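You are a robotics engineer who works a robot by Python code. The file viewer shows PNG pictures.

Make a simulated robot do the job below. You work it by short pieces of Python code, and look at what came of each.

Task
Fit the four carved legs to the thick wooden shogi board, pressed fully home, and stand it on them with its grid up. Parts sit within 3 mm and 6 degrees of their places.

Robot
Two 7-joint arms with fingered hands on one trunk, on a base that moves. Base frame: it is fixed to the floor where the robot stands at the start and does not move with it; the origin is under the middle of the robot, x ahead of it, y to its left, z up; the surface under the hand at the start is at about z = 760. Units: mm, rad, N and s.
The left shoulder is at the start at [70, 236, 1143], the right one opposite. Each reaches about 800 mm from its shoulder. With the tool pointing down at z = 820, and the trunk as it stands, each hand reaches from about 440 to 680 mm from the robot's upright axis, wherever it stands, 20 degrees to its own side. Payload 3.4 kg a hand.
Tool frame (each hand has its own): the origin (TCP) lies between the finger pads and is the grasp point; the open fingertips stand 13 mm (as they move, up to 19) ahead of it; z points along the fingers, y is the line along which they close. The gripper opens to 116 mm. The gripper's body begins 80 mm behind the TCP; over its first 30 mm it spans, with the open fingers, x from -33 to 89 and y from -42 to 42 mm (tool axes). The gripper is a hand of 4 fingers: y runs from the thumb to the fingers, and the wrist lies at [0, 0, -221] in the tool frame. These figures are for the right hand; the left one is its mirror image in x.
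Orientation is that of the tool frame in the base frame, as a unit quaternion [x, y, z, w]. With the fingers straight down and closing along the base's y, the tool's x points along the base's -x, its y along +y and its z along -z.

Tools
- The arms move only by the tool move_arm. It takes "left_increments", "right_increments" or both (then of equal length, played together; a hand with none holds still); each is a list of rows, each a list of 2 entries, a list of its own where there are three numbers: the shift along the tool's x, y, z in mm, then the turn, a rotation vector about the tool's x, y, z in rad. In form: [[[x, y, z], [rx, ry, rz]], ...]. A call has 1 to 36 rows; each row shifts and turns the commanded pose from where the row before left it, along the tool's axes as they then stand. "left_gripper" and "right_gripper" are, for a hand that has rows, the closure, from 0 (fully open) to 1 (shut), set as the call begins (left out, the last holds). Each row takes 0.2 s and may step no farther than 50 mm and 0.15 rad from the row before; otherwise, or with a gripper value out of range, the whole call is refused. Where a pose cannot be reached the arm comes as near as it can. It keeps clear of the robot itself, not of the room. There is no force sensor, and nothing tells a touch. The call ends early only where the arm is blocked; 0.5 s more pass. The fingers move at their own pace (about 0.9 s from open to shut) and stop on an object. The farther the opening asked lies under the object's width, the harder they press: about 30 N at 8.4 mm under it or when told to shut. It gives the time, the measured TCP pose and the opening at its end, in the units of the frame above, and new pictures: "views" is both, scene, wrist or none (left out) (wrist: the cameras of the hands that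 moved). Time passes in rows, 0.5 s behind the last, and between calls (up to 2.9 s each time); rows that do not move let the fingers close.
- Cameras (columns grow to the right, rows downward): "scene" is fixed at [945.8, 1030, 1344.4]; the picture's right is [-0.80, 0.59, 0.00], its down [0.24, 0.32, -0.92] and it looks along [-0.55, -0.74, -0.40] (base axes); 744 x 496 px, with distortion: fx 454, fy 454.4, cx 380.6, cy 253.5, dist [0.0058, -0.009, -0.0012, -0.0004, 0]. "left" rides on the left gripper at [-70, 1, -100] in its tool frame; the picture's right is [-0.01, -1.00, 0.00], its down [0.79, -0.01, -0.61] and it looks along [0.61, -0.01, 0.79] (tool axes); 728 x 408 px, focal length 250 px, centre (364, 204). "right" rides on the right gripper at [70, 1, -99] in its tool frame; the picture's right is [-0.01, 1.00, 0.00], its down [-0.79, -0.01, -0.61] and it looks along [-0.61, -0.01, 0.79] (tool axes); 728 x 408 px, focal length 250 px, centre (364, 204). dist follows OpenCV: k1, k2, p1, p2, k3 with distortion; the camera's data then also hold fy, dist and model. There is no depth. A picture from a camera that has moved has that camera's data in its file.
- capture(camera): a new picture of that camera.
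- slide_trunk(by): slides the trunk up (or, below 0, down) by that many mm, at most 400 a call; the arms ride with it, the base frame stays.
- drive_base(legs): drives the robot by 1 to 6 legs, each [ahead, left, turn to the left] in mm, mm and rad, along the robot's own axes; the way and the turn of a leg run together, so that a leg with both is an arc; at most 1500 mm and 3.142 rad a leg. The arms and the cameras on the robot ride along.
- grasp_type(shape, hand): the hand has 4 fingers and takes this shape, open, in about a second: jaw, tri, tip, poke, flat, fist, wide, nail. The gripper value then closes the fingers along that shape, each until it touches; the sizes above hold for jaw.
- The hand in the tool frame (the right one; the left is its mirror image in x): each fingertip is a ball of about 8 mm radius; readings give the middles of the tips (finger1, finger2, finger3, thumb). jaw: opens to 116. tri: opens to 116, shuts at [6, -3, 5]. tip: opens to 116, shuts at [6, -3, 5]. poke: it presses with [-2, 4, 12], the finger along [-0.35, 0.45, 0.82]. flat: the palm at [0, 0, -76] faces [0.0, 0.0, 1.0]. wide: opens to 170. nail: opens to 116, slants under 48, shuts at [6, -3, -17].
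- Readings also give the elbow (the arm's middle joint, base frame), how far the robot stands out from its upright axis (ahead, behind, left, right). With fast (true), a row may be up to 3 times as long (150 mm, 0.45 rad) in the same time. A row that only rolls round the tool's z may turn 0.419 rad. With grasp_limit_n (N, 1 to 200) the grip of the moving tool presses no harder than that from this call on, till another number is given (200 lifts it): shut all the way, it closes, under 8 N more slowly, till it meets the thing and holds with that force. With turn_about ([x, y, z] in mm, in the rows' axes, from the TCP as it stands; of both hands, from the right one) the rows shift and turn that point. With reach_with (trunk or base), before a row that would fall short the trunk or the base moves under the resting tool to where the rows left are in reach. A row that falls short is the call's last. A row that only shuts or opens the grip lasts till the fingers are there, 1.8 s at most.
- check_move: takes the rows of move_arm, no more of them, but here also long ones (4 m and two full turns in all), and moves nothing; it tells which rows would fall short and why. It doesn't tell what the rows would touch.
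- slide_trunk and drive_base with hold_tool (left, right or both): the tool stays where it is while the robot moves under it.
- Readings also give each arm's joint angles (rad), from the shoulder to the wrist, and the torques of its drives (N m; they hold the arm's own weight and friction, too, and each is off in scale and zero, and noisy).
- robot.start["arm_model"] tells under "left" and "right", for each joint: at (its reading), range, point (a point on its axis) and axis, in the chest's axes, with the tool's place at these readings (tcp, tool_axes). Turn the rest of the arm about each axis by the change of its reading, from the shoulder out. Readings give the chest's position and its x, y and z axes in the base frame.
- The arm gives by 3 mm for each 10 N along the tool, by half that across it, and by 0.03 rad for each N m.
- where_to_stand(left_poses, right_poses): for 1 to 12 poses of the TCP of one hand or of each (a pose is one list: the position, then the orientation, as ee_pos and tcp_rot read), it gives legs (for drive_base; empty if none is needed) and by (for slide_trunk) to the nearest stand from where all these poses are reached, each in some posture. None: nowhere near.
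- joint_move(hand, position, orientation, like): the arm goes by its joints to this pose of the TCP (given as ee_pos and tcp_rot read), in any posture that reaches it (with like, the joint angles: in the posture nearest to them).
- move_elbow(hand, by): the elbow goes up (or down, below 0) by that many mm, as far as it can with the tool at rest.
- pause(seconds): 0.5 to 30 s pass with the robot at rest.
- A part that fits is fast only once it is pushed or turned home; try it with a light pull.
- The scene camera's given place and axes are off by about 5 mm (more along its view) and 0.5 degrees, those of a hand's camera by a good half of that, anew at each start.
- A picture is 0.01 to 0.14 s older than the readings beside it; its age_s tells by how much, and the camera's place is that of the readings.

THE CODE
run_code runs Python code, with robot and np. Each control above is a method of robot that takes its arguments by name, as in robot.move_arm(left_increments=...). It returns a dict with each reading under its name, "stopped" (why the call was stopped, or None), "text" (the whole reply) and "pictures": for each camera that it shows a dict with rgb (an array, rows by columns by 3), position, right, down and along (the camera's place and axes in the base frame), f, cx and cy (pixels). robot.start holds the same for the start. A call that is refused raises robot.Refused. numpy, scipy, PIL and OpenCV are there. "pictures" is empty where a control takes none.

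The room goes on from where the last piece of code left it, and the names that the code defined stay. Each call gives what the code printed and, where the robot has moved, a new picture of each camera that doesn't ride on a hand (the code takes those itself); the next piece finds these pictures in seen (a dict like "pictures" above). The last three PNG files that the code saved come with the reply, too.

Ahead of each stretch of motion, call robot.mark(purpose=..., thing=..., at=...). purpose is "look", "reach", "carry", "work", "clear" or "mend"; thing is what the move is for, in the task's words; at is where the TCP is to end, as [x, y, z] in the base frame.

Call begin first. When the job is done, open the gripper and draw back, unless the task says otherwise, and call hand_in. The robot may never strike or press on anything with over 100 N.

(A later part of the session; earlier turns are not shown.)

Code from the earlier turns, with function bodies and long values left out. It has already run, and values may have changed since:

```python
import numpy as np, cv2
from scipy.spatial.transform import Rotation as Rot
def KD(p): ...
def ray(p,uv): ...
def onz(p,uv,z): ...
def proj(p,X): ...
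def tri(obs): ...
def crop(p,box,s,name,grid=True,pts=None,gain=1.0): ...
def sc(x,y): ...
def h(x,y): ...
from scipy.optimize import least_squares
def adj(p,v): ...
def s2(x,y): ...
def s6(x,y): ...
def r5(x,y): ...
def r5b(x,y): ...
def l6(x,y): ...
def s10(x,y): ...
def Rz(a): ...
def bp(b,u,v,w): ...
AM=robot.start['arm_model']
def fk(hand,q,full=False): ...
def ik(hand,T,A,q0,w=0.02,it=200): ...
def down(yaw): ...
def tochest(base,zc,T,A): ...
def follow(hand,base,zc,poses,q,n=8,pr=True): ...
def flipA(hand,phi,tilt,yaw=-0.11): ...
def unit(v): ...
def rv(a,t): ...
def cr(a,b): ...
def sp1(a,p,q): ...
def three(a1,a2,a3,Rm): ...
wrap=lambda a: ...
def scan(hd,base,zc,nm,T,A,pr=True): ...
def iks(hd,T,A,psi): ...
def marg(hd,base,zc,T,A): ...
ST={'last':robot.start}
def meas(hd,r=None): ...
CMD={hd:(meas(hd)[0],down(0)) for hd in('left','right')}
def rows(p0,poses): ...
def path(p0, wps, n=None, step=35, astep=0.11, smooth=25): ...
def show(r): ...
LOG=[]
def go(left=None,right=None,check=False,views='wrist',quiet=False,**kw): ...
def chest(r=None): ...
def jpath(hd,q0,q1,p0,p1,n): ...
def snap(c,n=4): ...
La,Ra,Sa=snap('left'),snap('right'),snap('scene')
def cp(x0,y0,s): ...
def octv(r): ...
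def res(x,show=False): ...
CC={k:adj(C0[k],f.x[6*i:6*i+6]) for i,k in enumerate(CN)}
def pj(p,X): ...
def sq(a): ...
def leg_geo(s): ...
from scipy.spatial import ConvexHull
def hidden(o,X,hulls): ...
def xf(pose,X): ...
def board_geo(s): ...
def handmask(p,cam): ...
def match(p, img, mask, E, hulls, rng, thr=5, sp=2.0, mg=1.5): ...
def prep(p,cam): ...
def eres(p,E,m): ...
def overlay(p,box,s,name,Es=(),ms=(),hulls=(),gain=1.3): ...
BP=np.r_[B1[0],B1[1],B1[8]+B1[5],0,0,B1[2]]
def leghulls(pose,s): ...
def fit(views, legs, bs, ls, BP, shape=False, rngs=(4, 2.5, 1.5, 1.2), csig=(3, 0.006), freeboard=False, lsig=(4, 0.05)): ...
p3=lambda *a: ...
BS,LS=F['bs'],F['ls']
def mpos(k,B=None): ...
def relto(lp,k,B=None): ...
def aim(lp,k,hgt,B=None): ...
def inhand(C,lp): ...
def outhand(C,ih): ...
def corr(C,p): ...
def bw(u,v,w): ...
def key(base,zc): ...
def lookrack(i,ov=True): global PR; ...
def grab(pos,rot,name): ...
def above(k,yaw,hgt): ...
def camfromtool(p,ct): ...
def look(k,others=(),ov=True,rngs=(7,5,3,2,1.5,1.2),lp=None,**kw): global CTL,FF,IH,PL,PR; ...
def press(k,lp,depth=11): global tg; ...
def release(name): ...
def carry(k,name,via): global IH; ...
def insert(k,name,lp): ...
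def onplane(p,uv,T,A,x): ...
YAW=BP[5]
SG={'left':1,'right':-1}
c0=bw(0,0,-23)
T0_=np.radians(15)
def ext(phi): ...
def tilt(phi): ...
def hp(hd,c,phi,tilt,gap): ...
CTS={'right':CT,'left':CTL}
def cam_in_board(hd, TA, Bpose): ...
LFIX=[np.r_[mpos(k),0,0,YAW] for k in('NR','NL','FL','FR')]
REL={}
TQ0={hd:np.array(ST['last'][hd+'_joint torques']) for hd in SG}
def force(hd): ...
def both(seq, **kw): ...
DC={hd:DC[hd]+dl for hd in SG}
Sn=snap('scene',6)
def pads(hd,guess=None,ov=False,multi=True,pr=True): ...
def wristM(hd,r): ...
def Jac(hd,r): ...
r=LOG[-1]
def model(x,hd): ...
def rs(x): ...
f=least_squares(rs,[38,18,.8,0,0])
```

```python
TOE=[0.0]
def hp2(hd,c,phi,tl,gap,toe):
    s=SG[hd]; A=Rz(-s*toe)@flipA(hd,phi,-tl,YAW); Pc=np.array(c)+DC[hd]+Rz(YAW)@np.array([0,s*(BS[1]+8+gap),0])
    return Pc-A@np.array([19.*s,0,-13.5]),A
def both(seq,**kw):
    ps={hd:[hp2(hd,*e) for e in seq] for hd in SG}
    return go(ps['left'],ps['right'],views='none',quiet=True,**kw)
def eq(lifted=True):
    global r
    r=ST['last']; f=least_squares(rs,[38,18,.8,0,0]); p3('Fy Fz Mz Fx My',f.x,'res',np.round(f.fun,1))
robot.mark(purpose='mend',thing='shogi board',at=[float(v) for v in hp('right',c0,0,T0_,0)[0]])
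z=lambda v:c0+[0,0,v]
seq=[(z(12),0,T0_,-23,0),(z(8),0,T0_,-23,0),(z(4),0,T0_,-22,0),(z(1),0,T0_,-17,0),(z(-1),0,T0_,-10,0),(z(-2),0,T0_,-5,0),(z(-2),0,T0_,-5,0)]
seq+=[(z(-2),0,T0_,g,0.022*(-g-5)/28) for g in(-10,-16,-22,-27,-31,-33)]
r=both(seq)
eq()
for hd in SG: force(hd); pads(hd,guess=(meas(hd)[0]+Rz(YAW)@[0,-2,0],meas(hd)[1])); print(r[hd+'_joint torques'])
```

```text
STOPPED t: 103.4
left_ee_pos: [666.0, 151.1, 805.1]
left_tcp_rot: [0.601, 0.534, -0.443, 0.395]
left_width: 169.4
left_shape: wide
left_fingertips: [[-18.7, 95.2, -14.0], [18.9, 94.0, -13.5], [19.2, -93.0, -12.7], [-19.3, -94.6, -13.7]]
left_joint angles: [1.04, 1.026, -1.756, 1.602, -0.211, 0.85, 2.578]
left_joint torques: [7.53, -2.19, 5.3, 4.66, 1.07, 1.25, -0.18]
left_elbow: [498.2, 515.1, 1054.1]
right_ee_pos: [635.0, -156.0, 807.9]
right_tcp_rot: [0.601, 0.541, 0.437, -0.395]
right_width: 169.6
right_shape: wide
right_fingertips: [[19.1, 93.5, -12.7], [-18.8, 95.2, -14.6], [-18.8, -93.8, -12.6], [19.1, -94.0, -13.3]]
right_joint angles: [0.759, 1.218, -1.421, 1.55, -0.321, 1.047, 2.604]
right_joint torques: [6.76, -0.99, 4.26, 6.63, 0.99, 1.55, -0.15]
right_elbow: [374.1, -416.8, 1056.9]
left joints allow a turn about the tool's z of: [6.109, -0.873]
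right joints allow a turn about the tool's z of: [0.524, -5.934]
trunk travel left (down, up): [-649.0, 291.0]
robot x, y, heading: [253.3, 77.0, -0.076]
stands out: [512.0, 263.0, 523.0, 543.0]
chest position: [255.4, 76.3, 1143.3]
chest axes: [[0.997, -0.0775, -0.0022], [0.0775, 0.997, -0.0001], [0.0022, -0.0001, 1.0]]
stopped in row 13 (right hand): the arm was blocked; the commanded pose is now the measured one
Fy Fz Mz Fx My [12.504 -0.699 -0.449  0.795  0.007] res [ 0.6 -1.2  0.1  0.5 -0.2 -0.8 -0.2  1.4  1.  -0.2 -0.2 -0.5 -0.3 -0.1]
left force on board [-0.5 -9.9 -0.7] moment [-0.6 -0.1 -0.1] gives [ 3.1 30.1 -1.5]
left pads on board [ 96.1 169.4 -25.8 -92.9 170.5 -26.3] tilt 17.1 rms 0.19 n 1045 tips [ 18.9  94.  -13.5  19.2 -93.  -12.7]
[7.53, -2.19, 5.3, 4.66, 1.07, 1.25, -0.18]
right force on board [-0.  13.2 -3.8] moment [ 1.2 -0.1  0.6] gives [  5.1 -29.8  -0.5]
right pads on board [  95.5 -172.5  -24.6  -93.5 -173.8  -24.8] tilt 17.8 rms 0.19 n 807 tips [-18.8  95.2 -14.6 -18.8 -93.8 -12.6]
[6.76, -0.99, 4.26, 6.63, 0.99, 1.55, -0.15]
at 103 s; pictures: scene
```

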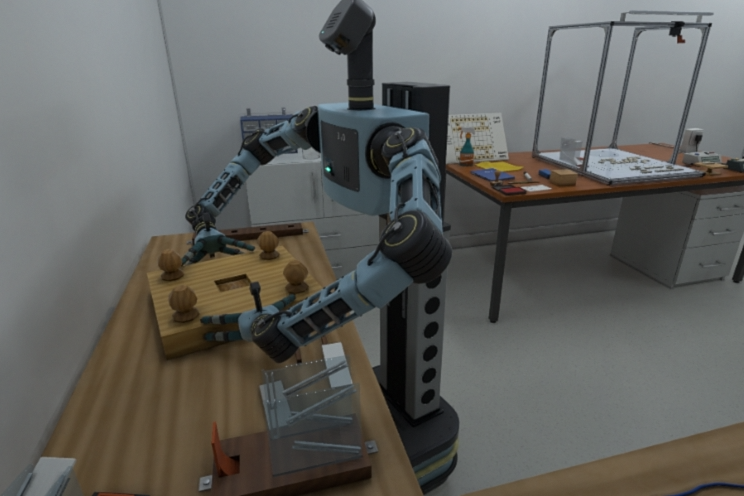

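```python
# commanded pose is now the measured one
for hd in SG: CMD[hd]=meas(hd)
for i,r in enumerate(LOG): print(i,r['t'],r['right_ee_pos'],r['right_joint torques'],r['right_width'],r['chest position'])
```

```text
0 8.8 [315.5, -363.0, 906.0] [4.28, 6.79, 3.76, -1.67, 0.04, 0.06, -0.01] 87.6 [2.4, -0.7, 1143.3]
1 10.5 [316.2, -363.4, 832.3] [5.74, 7.57, 3.57, -0.13, 0.0, -0.03, 0.01] 87.7 [2.6, -0.7, 1143.3]
2 13.0 [316.4, -363.3, 832.6] [5.95, 7.53, 2.86, 0.02, 0.03, 0.07, 0.02] 38.5 [2.7, -0.7, 1143.3]
3 19.1 [507.8, -96.0, 966.6] [13.84, -0.22, 6.13, -0.35, 0.04, 0.03, -0.02] 37.8 [4.4, 0.3, 1137.7]
4 21.1 [506.9, -95.5, 891.0] [13.96, -0.7, 5.98, 0.06, 0.03, 0.04, 0.01] 37.5 [4.4, 0.4, 1137.7]
5 22.8 [507.6, -95.9, 875.7] [13.63, -0.25, 6.09, -0.24, -0.09, -0.04, -0.05] 37.4 [4.2, 0.4, 1137.8]
6 24.4 [507.4, -95.0, 865.6] [4.51, -1.7, -0.07, 1.0, 0.66, -0.35, 0.04] 38.1 [1.3, 1.2, 1138.5]
7 25.5 [506.3, -95.7, 866.8] [16.47, 0.78, 8.15, 0.32, 0.25, 0.49, 0.17] 38.1 [5.1, 1.4, 1137.1]
8 26.6 [506.5, -95.4, 865.7] [13.98, -0.5, 5.86, 0.55, 0.04, 0.05, 0.01] 87.0 [3.8, 0.9, 1138.2]
9 30.5 [409.4, -399.7, 879.6] [7.6, -0.18, 5.92, 0.22, 0.06, 0.09, 0.01] 85.7 [1.1, 1.3, 1140.9]
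10 31.7 [407.9, -396.5, 835.6] [7.11, 0.77, 5.51, 0.91, -0.02, -0.01, 0.0] 85.7 [1.1, 1.3, 1140.9]
11 34.0 [408.0, -396.6, 836.0] [7.51, 1.35, 5.38, 1.0, 0.07, -0.01, 0.0] 37.7 [1.0, 1.3, 1140.9]
12 35.7 [407.7, -396.2, 965.8] [7.86, -0.9, 6.16, -0.22, 0.05, 0.12, 0.0] 37.2 [1.2, 1.3, 1140.9]
13 45.1 [532.3, 123.3, 902.2] [10.15, -0.45, 6.05, 0.43, 0.05, 0.06, -0.03] 36.6 [256.8, 78.0, 1138.4]
14 46.9 [533.3, 121.1, 878.8] [10.72, 0.11, 5.7, 0.35, -0.36, 0.11, 0.01] 36.3 [256.4, 78.0, 1138.4]
15 48.5 [532.7, 120.0, 869.6] [4.42, -0.67, -1.53, -0.56, -0.09, -0.47, 0.09] 36.6 [254.5, 77.1, 1139.4]
16 49.4 [532.8, 120.9, 870.4] [12.77, -0.56, 8.52, 0.61, -0.53, 0.31, 0.1] 36.6 [256.7, 78.3, 1138.2]
17 50.4 [534.1, 120.8, 870.3] [10.05, -1.08, 5.57, 0.86, 0.04, 0.04, 0.01] 84.8 [256.7, 78.2, 1138.7]
18 56.2 [494.1, -432.0, 881.0] [1.48, 1.57, 5.51, 0.39, 0.0, 0.07, 0.02] 85.2 [255.5, 76.2, 1135.3]
19 57.4 [496.1, -432.6, 832.7] [1.84, 1.85, 4.9, 0.56, -0.03, -0.05, -0.01] 85.2 [256.1, 76.4, 1141.3]
20 59.7 [496.0, -432.5, 833.2] [2.13, 2.23, 4.9, 0.67, 0.04, 0.06, 0.0] 39.4 [255.9, 76.5, 1141.3]
21 65.6 [783.7, 93.3, 903.1] [14.64, -0.51, 4.68, 0.38, 0.04, 0.05, -0.03] 37.9 [255.9, 77.8, 1141.7]
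22 67.5 [784.1, 96.0, 875.8] [14.77, -0.58, 4.7, 0.28, -0.38, -0.35, 0.0] 37.9 [255.6, 79.2, 1141.2]
23 69.0 [782.0, 95.7, 866.6] [4.35, -1.99, 0.13, 0.26, 0.23, -1.16, 0.09] 38.0 [252.7, 77.5, 1141.1]
24 69.9 [783.7, 95.4, 867.2] [18.91, -0.82, 6.76, 0.36, -0.51, -1.26, 0.17] 37.9 [256.6, 77.0, 1140.1]
25 70.9 [784.5, 95.6, 867.2] [14.46, -0.4, 4.45, 0.82, 0.01, 0.07, 0.04] 85.1 [257.2, 77.6, 1141.4]
26 76.3 [584.5, -465.3, 880.4] [5.2, 1.8, 6.03, 0.33, 0.02, 0.09, 0.0] 86.1 [254.4, 76.0, 1140.7]
27 77.6 [585.7, -465.8, 831.7] [5.33, 2.77, 5.5, 0.17, -0.06, -0.02, 0.0] 86.1 [254.5, 75.9, 1140.7]
28 79.8 [585.9, -465.5, 832.0] [5.68, 3.33, 5.57, 0.15, 0.07, 0.09, -0.06] 39.1 [254.4, 76.0, 1140.7]
29 84.4 [759.9, -125.6, 902.6] [13.83, 0.06, 5.97, 0.6, 0.03, 0.03, -0.03] 38.1 [256.7, 76.9, 1141.8]
30 86.2 [759.8, -123.2, 876.1] [13.1, -1.18, 6.2, 1.06, 0.29, -0.33, -0.05] 37.7 [256.6, 76.6, 1141.8]
31 87.8 [760.2, -123.3, 866.7] [1.88, -1.76, -1.49, 1.18, 0.97, -0.36, -0.01] 37.6 [253.5, 78.7, 1141.8]
32 88.7 [759.8, -123.4, 868.4] [14.2, 0.15, 6.29, 1.64, 0.75, 0.61, 0.07] 37.7 [256.6, 77.5, 1141.0]
33 95.1 [627.7, -168.7, 809.4] [8.09, 6.35, 4.61, 1.7, 0.62, 0.42, 0.01] 169.9 [256.1, 76.4, 1143.3]
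34 97.2 [632.3, -153.0, 809.9] [7.34, -5.93, 4.78, 9.97, 2.0, 0.96, 0.04] 169.8 [255.6, 74.6, 1143.2]
35 98.5 [633.1, -150.4, 809.2] [9.5, -13.21, 6.16, 14.31, 3.44, 1.37, 0.13] 170.0 [254.4, 77.1, 1142.3]
36 100.3 [632.6, -154.7, 821.2] [13.6, -15.0, 10.39, 18.81, 5.93, 3.52, 0.17] 169.6 [259.6, 75.6, 1142.4]
37 103.4 [635.0, -156.0, 807.9] [6.76, -0.99, 4.26, 6.63, 0.99, 1.55, -0.15] 169.6 [255.4, 76.3, 1143.3]
at 103 s; pictures: none, as the robot has not moved
```

```python
def linkR(hd,q):
    m=AM[hd]; Rm=np.eye(3); out=[]
    for i in range(7):
        Rm=Rm@rv(unit(m['axis'][i]),q[i]-m['at'][i]); out.append(Rm)
    return out
def greg(hd,q):
    # point masses along the arm: shoulder-elbow mid, elbow, forearm mid, wrist, hand, plus hand side offset
    t,a,pts,axs=fk(hd,q,True); g=np.array([0,0,9.81]); sx=1 if hd=='right' else -1
    Pm=[((pts[1]+pts[3])/2,3),(pts[2],2),(pts[3],3),((pts[3]+pts[5])/2,5),(pts[5],5),(t-120*a[:,2],7),(t-110*a[:,2]+70*sx*a[:,0],7)]
    return np.array([[axs[j]@np.cross((p-pts[j])/1000,g) if j<n else 0 for p,n in Pm] for j in range(7)])
freeR=[robot.start]+[LOG[i] for i in(0,1,3,4,8,9,10,12,13,17,18,19,21,25,26,27,29,33)]
freeL=[robot.start]+[LOG[i] for i in(0,1,3,4,8,9,12,13,18,21,26,29,33)]
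m0=np.array([1.,.5,.8,.6,.5,.7,.05])
def gres(x):
    o=[]
    for k,(hd,fr) in enumerate((('right',freeR),('left',freeL))):
        for r in fr: o+=list((x[7+7*k:14+7*k]*(greg(hd,r[hd+'_joint angles'])@x[:7])+x[21+7*k:28+7*k]-r[hd+'_joint torques'])/np.array([.5,.6,.4,.4,.06,.06,.04]))
    return np.r_[o,(x[:7]-m0)/1.,(x[7:21]-1)/.08,x[21:]/np.tile([.6,.6,.5,.5,.1,.1,.1],2)]
fg=least_squares(gres,np.r_[m0,np.ones(14),np.zeros(14)]); GX=fg.x; p3(GX[:7]);p3(GX[7:21]);p3(GX[21:]);print(np.sqrt(np.mean(fg.fun**2)))
def dtau(hd,r):
    k=0 if hd=='right' else 1
    return (np.array(r[hd+'_joint torques'])-GX[21+7*k:28+7*k])/GX[7+7*k:14+7*k]-greg(hd,r[hd+'_joint angles'])@GX[:7]
def wrench(hd,r):
    W=1/np.array([1,1.5,.8,1.2,.3,.3,.1]); return np.linalg.lstsq(Jac(hd,r).T*W[:,None],dtau(hd,r)*W,rcond=None)[0]
for i in(6,15,23,31): p3(i,wrench('right',LOG[i]))
for i in(33,34,35,36,37):
    for hd in SG: p3(i,hd,wrench(hd,LOG[i]))
# joint-spring fit
D=[]
for i,dz in((6,7.8),(15,11.1),(23,10.2),(31,9.6)): D.append(('right',LOG[i],np.array([0,0,dz,np.nan,np.nan,np.nan])))
D+=[('left',LOG[35],np.array([-.1,18.3,.7,28,-3,10])),('right',LOG[35],np.array([2.2,-14.4,-1.2,-29,1,6])),('left',LOG[36],np.array([2,17.3,-6,29,2,0])),('right',LOG[36],np.array([2.1,-18.7,-5.2,-29,3,6]))]
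from scipy.optimize import nnls
Aa=[];bb=[]
for hd,r,d in D:
    M=-Jac(hd,r)*dtau(hd,r); w=np.array([1,1,1,.25,.25,.25]); ok=~np.isnan(d); Aa.append((M*w[:,None])[ok]); bb.append((d*w)[ok])
ck,res_=nnls(np.vstack(Aa),np.concatenate(bb)); p3('mrad/Nm',ck,res_)
for hd,r,d in D: print(hd,d,-(Jac(hd,r)*dtau(hd,r))@ck)
```

```text
[1.246 0.659 1.291 0.303 0.733 0.79  0.058]
[1.065 1.039 0.989 1.025 1.007 0.96  1.    0.992 0.939 0.978 0.975 1.032 0.992 1.   ]
[ 0.092 -0.274 -0.131  0.244 -0.037  0.013 -0.001 -0.185  0.017 -0.151 -0.232 -0.002  0.012 -0.045]
0.579969422287647
6 [ -0.81    3.094 -19.775  -0.079   0.139  -0.043]
15 [  0.458   4.186 -25.701  -0.337   0.128  -0.097]
23 [  4.611   6.875 -23.013  -0.383   0.479  -0.098]
31 [ -0.974   3.826 -23.786   0.007   0.218   0.007]
33 left [ 1.063  0.264 -1.917 -0.508  0.008 -0.242]
33 right [-1.335  0.063  1.43  -0.345 -0.072 -0.317]
34 left [ -3.09  -12.98    3.193  -0.091  -0.181   0.589]
34 right [-1.643 24.518 -0.707  0.269 -0.183 -0.77 ]
35 left [ -4.949 -31.985   5.579  -0.362  -0.493   1.875]
35 right [ 4.098 37.915 -0.855  0.97   0.143  0.017]
36 left [ -2.061 -30.573  17.222  -1.846  -0.251   1.398]
36 right [ 2.434 41.011 14.152  1.216  0.218  0.138]
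37 left [ 0.726 -9.735 -2.597 -1.02   0.002 -0.456]
37 right [-1.86  11.906 -1.34   0.535 -0.033  0.374]
mrad/Nm [ 0.876  1.82   1.205  0.152  1.611  0.    70.828] 19.285
right [0.  0.  7.8 nan nan nan] [  3.6   0.8   5.8   7.1 -11.4   0.3]
right [ 0.   0.  11.1  nan  nan  nan] [ 1.5  2.3  3.8  8.8 -5.2  6. ]
right [ 0.   0.  10.2  nan  nan  nan] [ 2.9  0.4  5.1  5.2 -8.   4.3]
right [0.  0.  9.6 nan nan nan] [  4.7  -0.1   7.3   6.3 -16.1  -4.6]
left [-0.1 18.3  0.7 28.  -3.  10. ] [ 1.4 12.7 -4.  18.3 -2.2 19. ]
right [  2.2 -14.4  -1.2 -29.    1.    6. ] [  0.3 -16.1  -2.9 -29.   -8.4 -18.1]
left [ 2.  17.3 -6.  29.   2.   0. ] [-1.8 13.3 -8.  23.5 -1.2 14.8]
right [  2.1 -18.7  -5.2 -29.    3.    6. ] [ -2.5 -17.7  -6.4 -35.8  -4.3 -16.9]
at 103 s; pictures: none, as the robot has not moved
```

```python
Sn=snap('scene',6); crop(Sn,(300,60,460,240),6,'s.png',gain=1.5); crop(Sa,(360,60,520,240),6,'s2.png',gain=1.5)
UH,HH=248.5,32.
def rollpose(th,P0_):
    x=UH*np.cos(th)-HH*np.sin(th); z=UH*np.sin(th)+HH*np.cos(th); return P0_+Rz(YAW)@np.array([x,0,z])
Pv=bw(-182.5+2.5,0,-56.9)
def pinch(hd,c,phi,tl=0,ins=25):
    s=SG[hd]; A=flipA(hd,phi,0,YAW); A=Rz(YAW)@Rot.from_rotvec([s*tl,0,0]).as_matrix()@Rz(-YAW)@A
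    return np.array(c)+Rz(YAW)@np.array([0,s*(BS[1]-ins),0]),A
for base,zc in(((175,52,-.11),1140),((175,52,-.11),1080),((155,54,-.11),1080)):
    print(base,zc)
    for hd in('right',):
        for th,tl in((0,15),(30,10),(60,0),(90,0),(90,-10)):
            th=np.radians(th); scan(hd,base,zc,'roll%.1f'%th,*hp(hd,rollpose(th,Pv),-th,np.radians(tl),-2))
        cv=Pv+Rz(YAW)@[-28.5,0,184]
        scan(hd,base,zc,'out',*pinch(hd,cv,-np.pi,ins=-35)); scan(hd,base,zc,'pinch',*pinch(hd,cv,-np.pi))
        scan(hd,base,zc,'mid',*pinch(hd,[540,12,965],-1.25*np.pi))
        scan(hd,base,zc,'end',*pinch(hd,[610,4,858],-1.5*np.pi)); scan(hd,base,zc,'endtilt',*pinch(hd,[610,4,858],-1.5*np.pi,.12)); scan(hd,base,zc,'endout',*pinch(hd,[610,4,858],-1.5*np.pi,.12,-40))
print(pinch('right',[610,4,858],-1.5*np.pi,.12),pinch('left',[610,4,858],-1.5*np.pi,.12))
```

```text
(175, 52, -0.11) 1140
roll0.0  psi -30..145 n=36 best 120 marg 0.47 [ 1.19  0.54 -2.01  0.63  0.16  1.38  2.53] [ 427.3 -331.2 1036.6]
roll0.5  psi -10..125 n=28 best 100 marg 0.79 [ 1.2   1.11 -1.65  1.51 -0.07  1.03  2.22] [ 327.7 -433.8 1085.4]
roll1.0  psi 0..160 n=33 best 40 marg 0.55 [-0.07  0.63  0.15  1.97 -0.93  1.45  2.43] [ 212.  -354.3  921.3]
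roll1.6  psi 15..170 n=32 best 20 marg 0.12 [-0.4   0.11  0.58  2.4  -1.05  1.86  2.11] [ 129.7 -224.7  882.2]
roll1.6  psi 20..165 n=30 best 35 marg 0.22 [-0.41  0.42  0.45  2.3  -0.89  1.75  2.  ] [ 130.  -302.9  906. ]
out      psi 25..180 n=31 best 55 marg 0.41 [-0.62  0.6   0.44  2.1  -0.84  1.58  0.06] [  94.  -341.4  947.7]
pinch    psi 10..170 n=32 best 30 marg 0.29 [-0.49  0.26  0.37  2.22 -1.14  1.69  0.24] [ 109.4 -258.8  897.3]
mid      psi 0..160 n=32 best 40 marg 0.56 [-0.13  0.59  0.09  1.96 -0.98  1.43 -0.54] [ 199.8 -343.2  913.9]
end      psi -5..135 n=29 best 95 marg 0.81 [ 0.78  0.99 -1.37  1.37 -0.12  1.2  -2.15] [ 319.1 -413.9 1021.1]
endtilt  psi -5..135 n=29 best 95 marg 0.90 [ 0.82  1.04 -1.38  1.46 -0.22  1.1  -2.06] [ 314.1 -422.9 1035.1]
endout   psi 10..135 n=26 best 110 marg 0.73 [ 1.08  1.1  -1.74  1.33 -0.02  1.28 -2.2 ] [ 319.5 -432.6 1067. ]
(175, 52, -0.11) 1080
roll0.0  psi 70..140 n=15 best 120 marg 0.41 [ 1.39  0.7  -2.1   0.95  0.18  1.27  2.59] [ 417.5 -368.4 1027.1]
roll0.5  psi 40..155 n=23 best 100 marg 0.68 [ 1.43  1.18 -1.76  1.62 -0.05  1.01  2.33] [ 318.3 -442.8 1056.8]
roll1.0  psi -5..155 n=33 best 50 marg 0.46 [-0.02  0.85  0.13  2.05 -0.75  1.3   2.5 ] [ 219.2 -397.5  902. ]
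roll1.6 NONE
roll1.6  psi 10..155 n=30 best 20 marg 0.13 [-0.18  0.28  0.53  2.38 -0.86  1.83  2.35] [ 184.6 -276.3  822. ]
out      psi 20..170 n=31 best 40 marg 0.28 [-0.48  0.45  0.58  2.23 -0.86  1.69  0.37] [ 114.4 -311.4  856.9]
pinch    psi 10..165 n=32 best 15 marg 0.15 [-0.33  0.09  0.48  2.36 -1.15  1.84  0.55] [ 150.4 -219.3  815.5]
mid      psi -5..155 n=33 best 30 marg 0.45 [-0.03  0.49  0.2   2.06 -1.04  1.5  -0.29] [ 222.4 -324.9  842. ]
end      psi -5..130 n=28 best 100 marg 0.88 [ 1.03  1.12 -1.58  1.56  0.    1.13 -2.12] [ 315.3 -434.1 1006.2]
endtilt  psi 0..125 n=26 best 80 marg 0.88 [ 0.54  1.07 -0.87  1.63 -0.48  1.12 -1.75] [ 284.4 -427.   961.9]
endout   psi 10..125 n=24 best 105 marg 0.77 [ 1.17  1.22 -1.69  1.5  -0.07  1.24 -2.05] [ 297.7 -446.6 1031.6]
(155, 54, -0.11) 1080
roll0.0  psi -30..140 n=19 best 125 marg 0.40 [ 1.38  0.58 -2.17  0.76  0.27  1.36  2.59] [ 415.2 -342.  1020.3]
roll0.5  psi 35..150 n=23 best 100 marg 0.67 [ 1.43  1.11 -1.75  1.52 -0.04  1.04  2.33] [ 315.2 -433.1 1054.6]
roll1.0  psi -5..155 n=33 best 55 marg 0.54 [ 0.08  0.93  0.    1.97 -0.68  1.25  2.43] [ 215.  -409.3  920.5]
roll1.6  psi 5..155 n=31 best 5 marg 0.08 [-0.09  0.04  0.62  2.43 -1.05  1.92  2.46] [ 193.6 -214.4  807. ]
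roll1.6  psi 10..155 n=30 best 20 marg 0.19 [-0.12  0.32  0.48  2.32 -0.89  1.81  2.33] [ 180.7 -283.5  823.8]
out      psi 15..170 n=32 best 40 marg 0.34 [-0.41  0.5   0.52  2.18 -0.87  1.66  0.36] [ 111.3 -321.9  857. ]
pinch    psi 5..165 n=33 best 20 marg 0.21 [-0.3   0.21  0.42  2.3  -1.13  1.73  0.52] [ 136.6 -248.4  819.5]
mid      psi -5..155 n=33 best 35 marg 0.52 [ 0.03  0.58  0.12  1.99 -0.99  1.44 -0.34] [ 215.8 -343.3  855.5]
end      psi -5..130 n=28 best 100 marg 0.85 [ 1.08  1.05 -1.61  1.47  0.02  1.16 -2.1 ] [ 311.4 -424.3 1004.2]
endtilt  psi -5..130 n=28 best 100 marg 0.92 [ 1.16  1.1  -1.64  1.54 -0.08  1.08 -2.01] [ 307.3 -430.5 1018.8]
endout   psi 10..130 n=25 best 105 marg 0.74 [ 1.21  1.16 -1.71  1.41 -0.05  1.27 -2.05] [ 295.4 -437.7 1028.8]
(array([ 594.5, -137.2,  858. ]), array([[ 1. , -0. ,  0.1],
       [-0.1, -0.1,  1. ],
       [-0. , -1. , -0.1]])) (array([625.5, 145.2, 858. ]), array([[-1. ,  0. , -0.1],
       [ 0.1,  0.1, -1. ],
       [ 0. , -1. , -0.1]]))
at 103 s; pictures: s.png, s2.png
```

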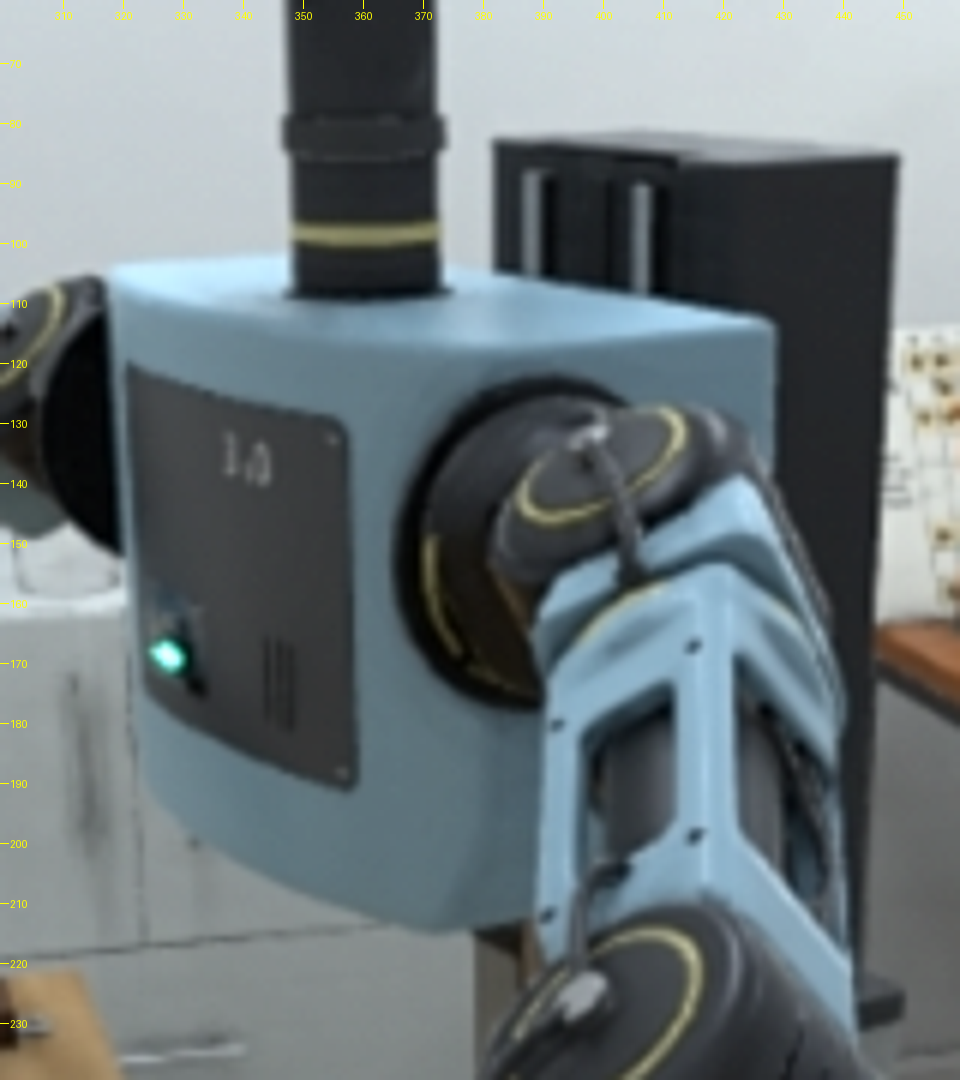

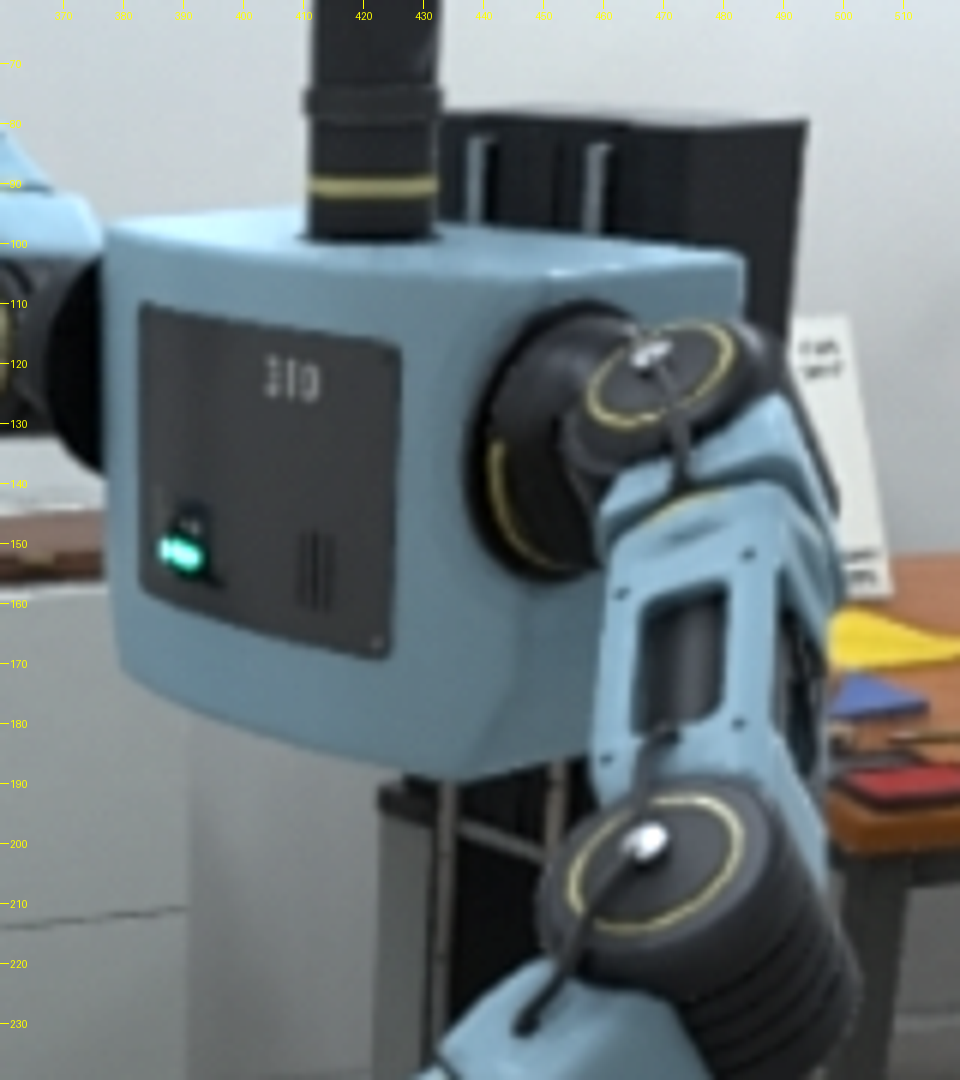

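```python
def inrobot(p,b):
    q=dict(p); M=Rz(-b[2]); q['position']=M@(p['position']-[b[0],b[1],0])
    for k in('right','down','along'): q[k]=M@p[k]
    return q
SA=inrobot(CC['S'],(-1.2,-.8,-.003)); SB=inrobot(CC['S'],(253.3,77,-.077)); fa=cp(360,60,6); fb=cp(300,60,6)
for nm,a,b in[('led',(182,553),(167,656)),('plate tl',(402,345),(349,420)),('plate bl',(392,660),(357,792)),('plate tr',(138,302),(125,364)),('text',(290,380),(247,458)),('vent',(315,572),(280,683))]:
    print(nm,tri([(SA,fa(*a)),(SB,fb(*b))]))
```

```text
led (array([ 130.6,  -39. , 1069.8]), [array([0. , 0.3]), array([-0.1, -0.4])])
plate tl (array([ 118.7,  103.5, 1183. ]), [array([-0. , -0.2]), array([0. , 0.2])])
plate bl (array([ 121.6,  108. , 1044.7]), [array([-0.,  0.]), array([-0. , -0.1])])
plate tr (array([ 118.1,  -92.3, 1182. ]), [array([0. , 0.3]), array([-0.1, -0.4])])
text (array([ 128.3,   38.7, 1161.4]), [array([-0. , -0.1]), array([-0.,  0.])])
vent (array([ 128.3,   59.8, 1077.7]), [array([-0. , -0.1]), array([-0.,  0.])])
at 103 s; pictures: none, as the robot has not moved
```

```python
XH=58.; UH=182.5+XH
for base,zc in(((160,54,-.11),1143),((160,54,-.11),1115)):
    print(base,zc)
    for th,tl in((0,15),(30,8),(60,-8),(90,-20)):
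        th=np.radians(th); T,A=hp('right',rollpose(th,Pv),-th,np.radians(tl),-22); scan('right',base,zc,'roll%.1f'%th,T,A)
        b=iks('right',*tochest(base,zc,T,A),np.radians(95)); p3('    psi95',b[0],b[1])
robot.mark(purpose='mend',thing='shogi board',at=[float(v) for v in hp('right',bw(XH,0,-25),0,T0_,0)[0]])
ps={hd:path(CMD[hd],[hp(hd,bw(2,0,-24),0,T0_,20)],n=4) for hd in SG}
r=go(ps['left'],ps['right'],views='none')
```

```text
(160, 54, -0.11) 1143
roll0.0  psi -30..145 n=36 best 120 marg 0.47 [ 1.18  0.48 -2.02  0.57  0.19  1.37  2.54] [ 419.7 -313.6 1034.7]
    psi95 0.347 [ 1.034  0.503 -1.539  0.573 -0.258  1.375  2.655]
roll0.5  psi -15..130 n=30 best 100 marg 0.82 [ 1.2   1.03 -1.67  1.45 -0.03  1.04  2.18] [ 330.4 -421.1 1080.7]
    psi95 0.759 [ 1.079  1.027 -1.505  1.448 -0.131  1.04   2.243]
roll1.0  psi 0..155 n=31 best 65 marg 0.70 [ 0.17  0.98 -0.35  1.81 -0.53  1.3   2.09] [ 231.1 -412.4  989.8]
    psi95 0.701 [ 0.938  1.28  -1.358  1.812 -0.049  1.186  1.694]
roll1.6  psi 20..160 n=29 best 50 marg 0.35 [-0.29  0.75  0.15  2.16 -0.77  1.62  1.82] [ 152.7 -371.   945.7]
    psi95 0.352 [-0.222  1.463 -0.235  2.161 -0.26   1.288  1.247]
(160, 54, -0.11) 1115
roll0.0  psi -30..145 n=28 best 120 marg 0.44 [ 1.28  0.57 -2.06  0.77  0.19  1.3   2.56] [ 416.  -337.5 1033. ]
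    psi95 0.282 [ 1.079  0.611 -1.547  0.768 -0.26   1.3    2.72 ]
roll0.5  psi -10..125 n=28 best 100 marg 0.77 [ 1.28  1.06 -1.7   1.51 -0.02  1.02  2.23] [ 325.9 -427.  1067.7]
    psi95 0.706 [ 1.153  1.067 -1.53   1.511 -0.123  1.022  2.296]
roll1.0  psi 0..155 n=32 best 55 marg 0.65 [ 0.13  0.87 -0.17  1.86 -0.64  1.35  2.27] [ 230.5 -396.3  940.3]
    psi95 0.651 [ 1.048  1.32  -1.41   1.862 -0.018  1.171  1.74 ]
roll1.6  psi 20..155 n=28 best 40 marg 0.31 [-0.22  0.61  0.23  2.21 -0.8   1.69  2.  ] [ 164.6 -346.5  895. ]
    psi95 0.305 [-0.597  1.494  0.213  2.208 -0.206  1.286  1.293]
t 104.8 stopped None base [253.3, 77.0, -0.078] chest [255.3, 76.0, 1143.2]
left [667.2 170.1 807.8] err [-1.3 -6.2  0.3] rot err mrad [-9.8 -1.3 -6.8] w 169.9 
   q [1.005, 1.051, -1.731, 1.555, -0.169, 0.942, 2.524] elb [489.3, 518.7, 1052.2] 
   tq [8.28, 3.49, 4.56, 1.33, 0.64, 0.46, 0.0] 
   tips [[-18.7, 95.2, -14.0], [18.9, 94.0, -13.5], [19.1, -94.1, -13.6], [-19.3, -94.6, -13.7]]
right [ 627.6 -169.6  806.1] err [-2.1  6.3 -1.4] rot err mrad [10.9 -0.   6.5] w 169.6 
   q [0.717, 1.211, -1.407, 1.478, -0.255, 1.136, 2.527] elb [369.2, -414.9, 1051.4] 
   tq [7.68, 6.33, 4.7, 1.57, 0.64, 0.54, -0.01] 
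   tips [[19.1, 93.5, -12.7], [-18.8, 95.2, -14.6], [-19.0, -93.8, -11.9], [19.1, -94.0, -13.3]]
at 105 s; pictures: scene
```

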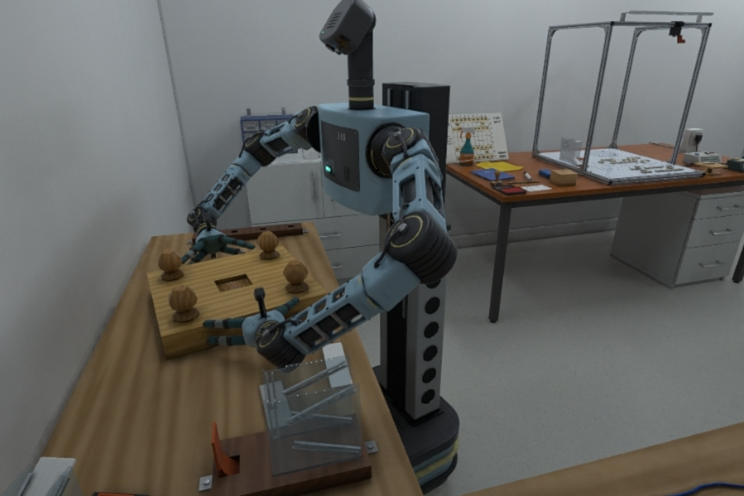

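```python
r=robot.drive_base(legs=[[-84,-29,-0.032]],hold_tool='both'); ST['last']=r
for hd in SG: CMD[hd]=meas(hd)
show(r)
ps={hd:path(CMD[hd],[hp(hd,bw(XH+2,0,-24),0,T0_,12)],n=5) for hd in SG}
c=go(ps['left'],ps['right'],check=True)
if not r['stopped'] and 'every row is in reach' in c['text']:
    r=go(ps['left'],ps['right'],views='none')
    for hd in SG: pads(hd,guess=(meas(hd)[0]+Rz(YAW)@[-2,0,0],meas(hd)[1]),ov=True)
```

```text
t 107.4 stopped None base [162.9, 57.6, -0.113] chest [169.9, 55.3, 1142.4]
left [666.6 168.5 809.1] err [0. 0. 0.] rot err mrad [0. 0. 0.] w 170.0 
   q [1.044, 0.874, -1.688, 1.121, -0.136, 1.192, 2.569] elb [451.9, 457.3, 1041.4] 
   tq [10.46, 2.96, 4.45, 0.35, 0.69, 0.37, -0.04] 
   tips [[-18.7, 95.2, -14.0], [19.1, 93.9, -13.5], [18.8, -94.5, -14.4], [-19.3, -94.6, -13.7]]
right [ 628.1 -171.4  805.7] err [0. 0. 0.] rot err mrad [0. 0. 0.] w 169.6 
   q [0.88, 0.871, -1.403, 1.1, -0.344, 1.236, 2.665] elb [342.5, -390.4, 1018.1] 
   tq [10.35, 4.2, 4.78, 1.64, 0.74, 0.33, -0.01] 
   tips [[19.1, 93.5, -12.7], [-18.8, 95.2, -14.6], [-19.0, -93.8, -11.9], [19.1, -94.0, -13.3]]
every row is in reach
left fingertips at the last pose, as now bent (base frame): [[820.0, 160.0, 829.0], [820.0, 170.0, 792.0], [633.0, 191.0, 792.0], [632.0, 181.0, 829.0]]
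right fingertips at the last pose, as now bent (base frame): [[780.0, -191.0, 830.0], [780.0, -202.0, 794.0], [594.0, -180.0, 793.0], [593.0, -171.0, 830.0]]
t 109.5 stopped None base [163.0, 57.6, -0.113] chest [170.2, 55.2, 1142.4]
left [724.9 162.  804.5] err [-0.3  0.  -3. ] rot err mrad [-3.6 -2.2 -2.9] w 170.0 
   q [1.068, 0.592, -1.669, 0.634, -0.138, 1.395, 2.599] elb [490.0, 387.1, 1023.0] 
   tq [12.19, 1.91, 3.47, 0.09, 0.81, 0.45, -0.06] 
   tips [[-18.7, 95.2, -14.0], [19.1, 93.9, -13.5], [18.8, -94.5, -14.4], [-19.3, -94.6, -13.7]]
right [ 687.6 -173.5  809.6] err [-0.7  0.8  2.1] rot err mrad [ 2.6 -0.4  0.5] w 169.6 
   q [0.984, 0.604, -1.405, 0.651, -0.37, 1.412, 2.676] elb [397.9, -340.9, 1010.5] 
   tq [12.56, 2.95, 3.46, 1.2, 0.77, 0.32, 0.0] 
   tips [[19.1, 93.5, -12.7], [-18.8, 95.2, -14.6], [-19.0, -93.8, -11.9], [19.1, -94.0, -13.3]]
left pads on board [154.8 188.4 -26.2 -34.2 188.4 -26.8] tilt 14.7 rms 0.18 n 917 tips [ 19.1  93.9 -13.5  18.8 -94.5 -14.4]
right pads on board [ 153.8 -183.4  -25.4  -35.  -189.9  -19.4] tilt 14.2 rms 0.19 n 804 tips [-18.8  95.2 -14.6 -19.  -93.8 -11.9]
at 110 s; pictures: scene, l.png, r.png
```

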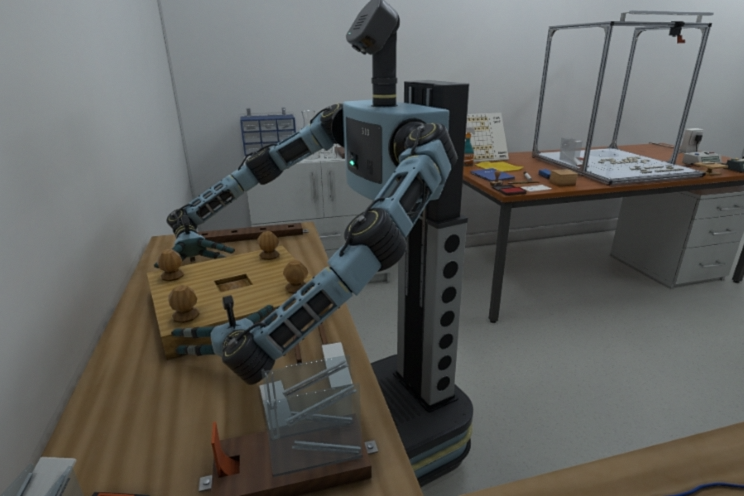

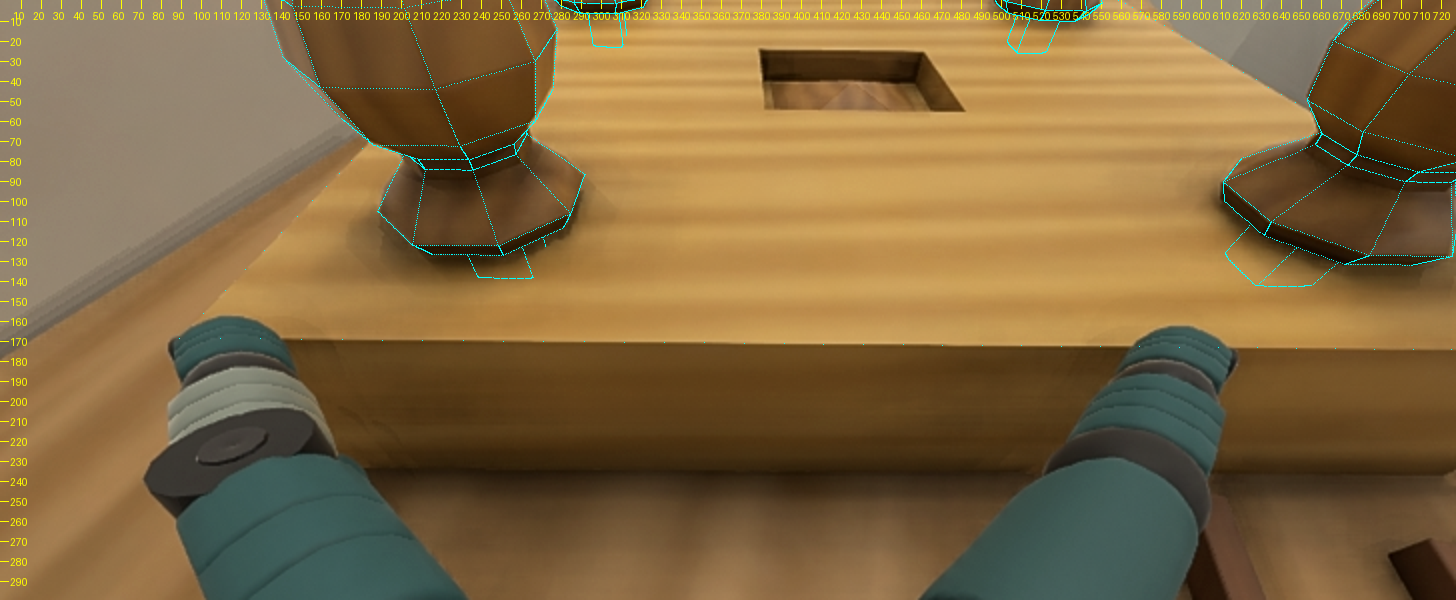

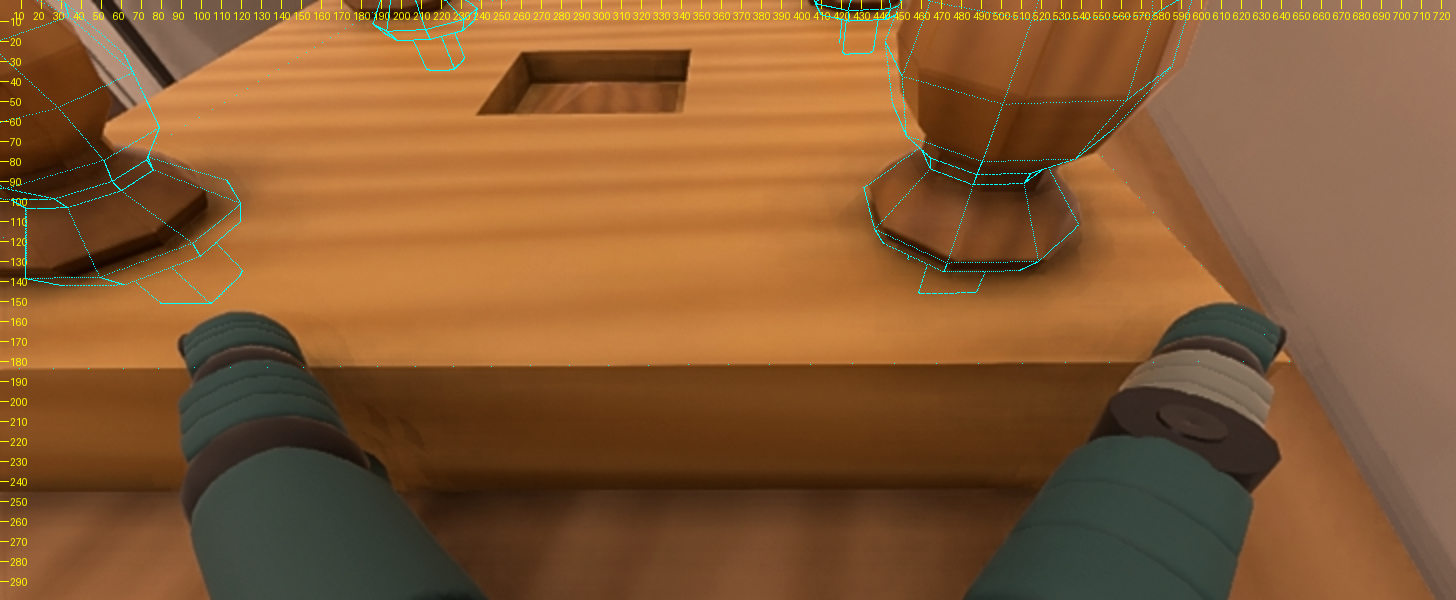

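```python
EL=np.concatenate([xf(l,leg_geo(LS)[0]) for l in LFIX]); HL=sum([leghulls(l,LS) for l in LFIX],[])
# hollow in the board's underside, from the left view
pL=prep(snap('left',3),'left'); q=dict(pL); q['tool']=REL['left']; C=camfromtool(q,CTS['left'])
hol=np.array([Rz(YAW).T@(onz(C,h(*uv),BP[2])-BP[:3]) for uv in[(759,48),(924,52),(965,111),(765,109)]]); print(hol)
hx,hy=np.abs(hol[:,0]).mean(),np.abs(hol[:,1]).mean()
def rect(u,v,w): P_=[(-u,-v,w),(-u,v,w),(u,v,w),(u,-v,w)]; return [(P_[j],P_[(j+1)%4]) for j in range(4)]
EB=xf(BP,np.array(rect(BS[0],BS[1],0)+rect(hx,hy,0),float))
HB=[ConvexHull(xf(BP,np.array([[a*BS[0],b*BS[1],w] for a in(1,-1) for b in(1,-1) for w in(0,-56.9)]))).equations]
EB2=xf(BP,np.array(rect(BS[0],BS[1],-56.9)+[((a*BS[0],b*BS[1],0),(a*BS[0],b*BS[1],-56.9)) for a in(1,-1) for b in(1,-1)],float))
EALL=np.concatenate([EL,EB,EB2]); HALL=HL+HB
def camfit(C0_,p,rngs=(8,5,3,1.5,1.2)):
    x=np.zeros(6)
    for rng in rngs:
        m=match(adj(C0_,x),p['img'],p['mask'],EALL,HALL,rng,thr=5,sp=3)
        if len(m['i'])<10: return None,0,x
        x=least_squares(lambda x:np.r_[eres(adj(C0_,x),EALL,m)/max(.35,rng/4),x/np.repeat([8,.04],3)],x,loss='cauchy',x_scale=np.repeat([1,.005],3),max_nfev=12).x
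    e=eres(adj(C0_,x),EALL,m)/m['w']; return adj(C0_,x),float((m['w']*(np.abs(e)<.45)).sum()),x
rng_=np.random.default_rng(0)
def locate(hd,guess,n=7,ov=False):
    p=prep(snap(hd,3),hd); best=(None,-1)
    for k in range(n):
        q=dict(p); d=rng_.normal(size=6)*(k>0); q['tool']=(guess[0]+2.5*d[:3],Rot.from_rotvec(.012*d[3:]).as_matrix()@guess[1])
        C,sc_,x=camfit(camfromtool(q,CTS[hd]),p)
        if sc_>best[1]: best=(C,sc_)
    C=best[0]; A=np.stack([C['right'],C['down'],C['along']],1)@CTS[hd][1].T; T=C['position']-A@CTS[hd][0]; REL[hd]=(T,A)
    if ov: overlay(C,(0,0,728,340),2,hd[0]+'.png',[EALL],hulls=HALL,gain=1.1)
    return T,A,best[1]
def pads(hd,guess=None,ov=False,n=7):
    T,A,sc_=locate(hd,guess or REL[hd],n,ov); Rb=Rz(YAW)
    nom=np.array([[19*SG[hd],94.5,-13.5],[19*SG[hd],-94.5,-13.5]]); out=(nom@A.T+T-BP[:3])@Rb; z=Rb.T@A[:,2]
    print(hd,'pads on board',out.ravel(),'tilt %.1f score %d'%(np.degrees(np.arcsin(-z[2])),sc_),'tips',np.array(ST['last'][hd+'_fingertips'])[[1,2]].ravel()); return out
P1={hd:pads(hd,guess=(meas(hd)[0]+Rz(YAW)@[-2,1,0],meas(hd)[1]),ov=True) for hd in SG}
for hd in SG:
    T,A=meas(hd); print(hd,'by readings',((np.array([[19*SG[hd],94.5,-13.5],[19*SG[hd],-94.5,-13.5]])@A.T+T-BP[:3])@Rz(YAW)).ravel())
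```

```text
[[ 40.4 -36.1   0. ]
 [-39.5 -34.    0. ]
 [-39.5  34.2   0. ]
 [ 40.7  34.9   0. ]]
left pads on board [154.3 188.8 -25.9 -34.6 188.6 -26.6] tilt 14.8 score 448 tips [ 19.1  93.9 -13.5  18.8 -94.5 -14.4]
right pads on board [ 151.5 -184.1  -24.7  -37.5 -184.8  -24.8] tilt 15.0 score 384 tips [-18.8  95.2 -14.6 -19.  -93.8 -11.9]
left by readings [154.3 186.8 -26.8 -34.7 187.3 -27.3]
right by readings [ 153.8 -186.3  -21.9  -35.2 -186.4  -22. ]
at 110 s; pictures: l.png, r.png
```

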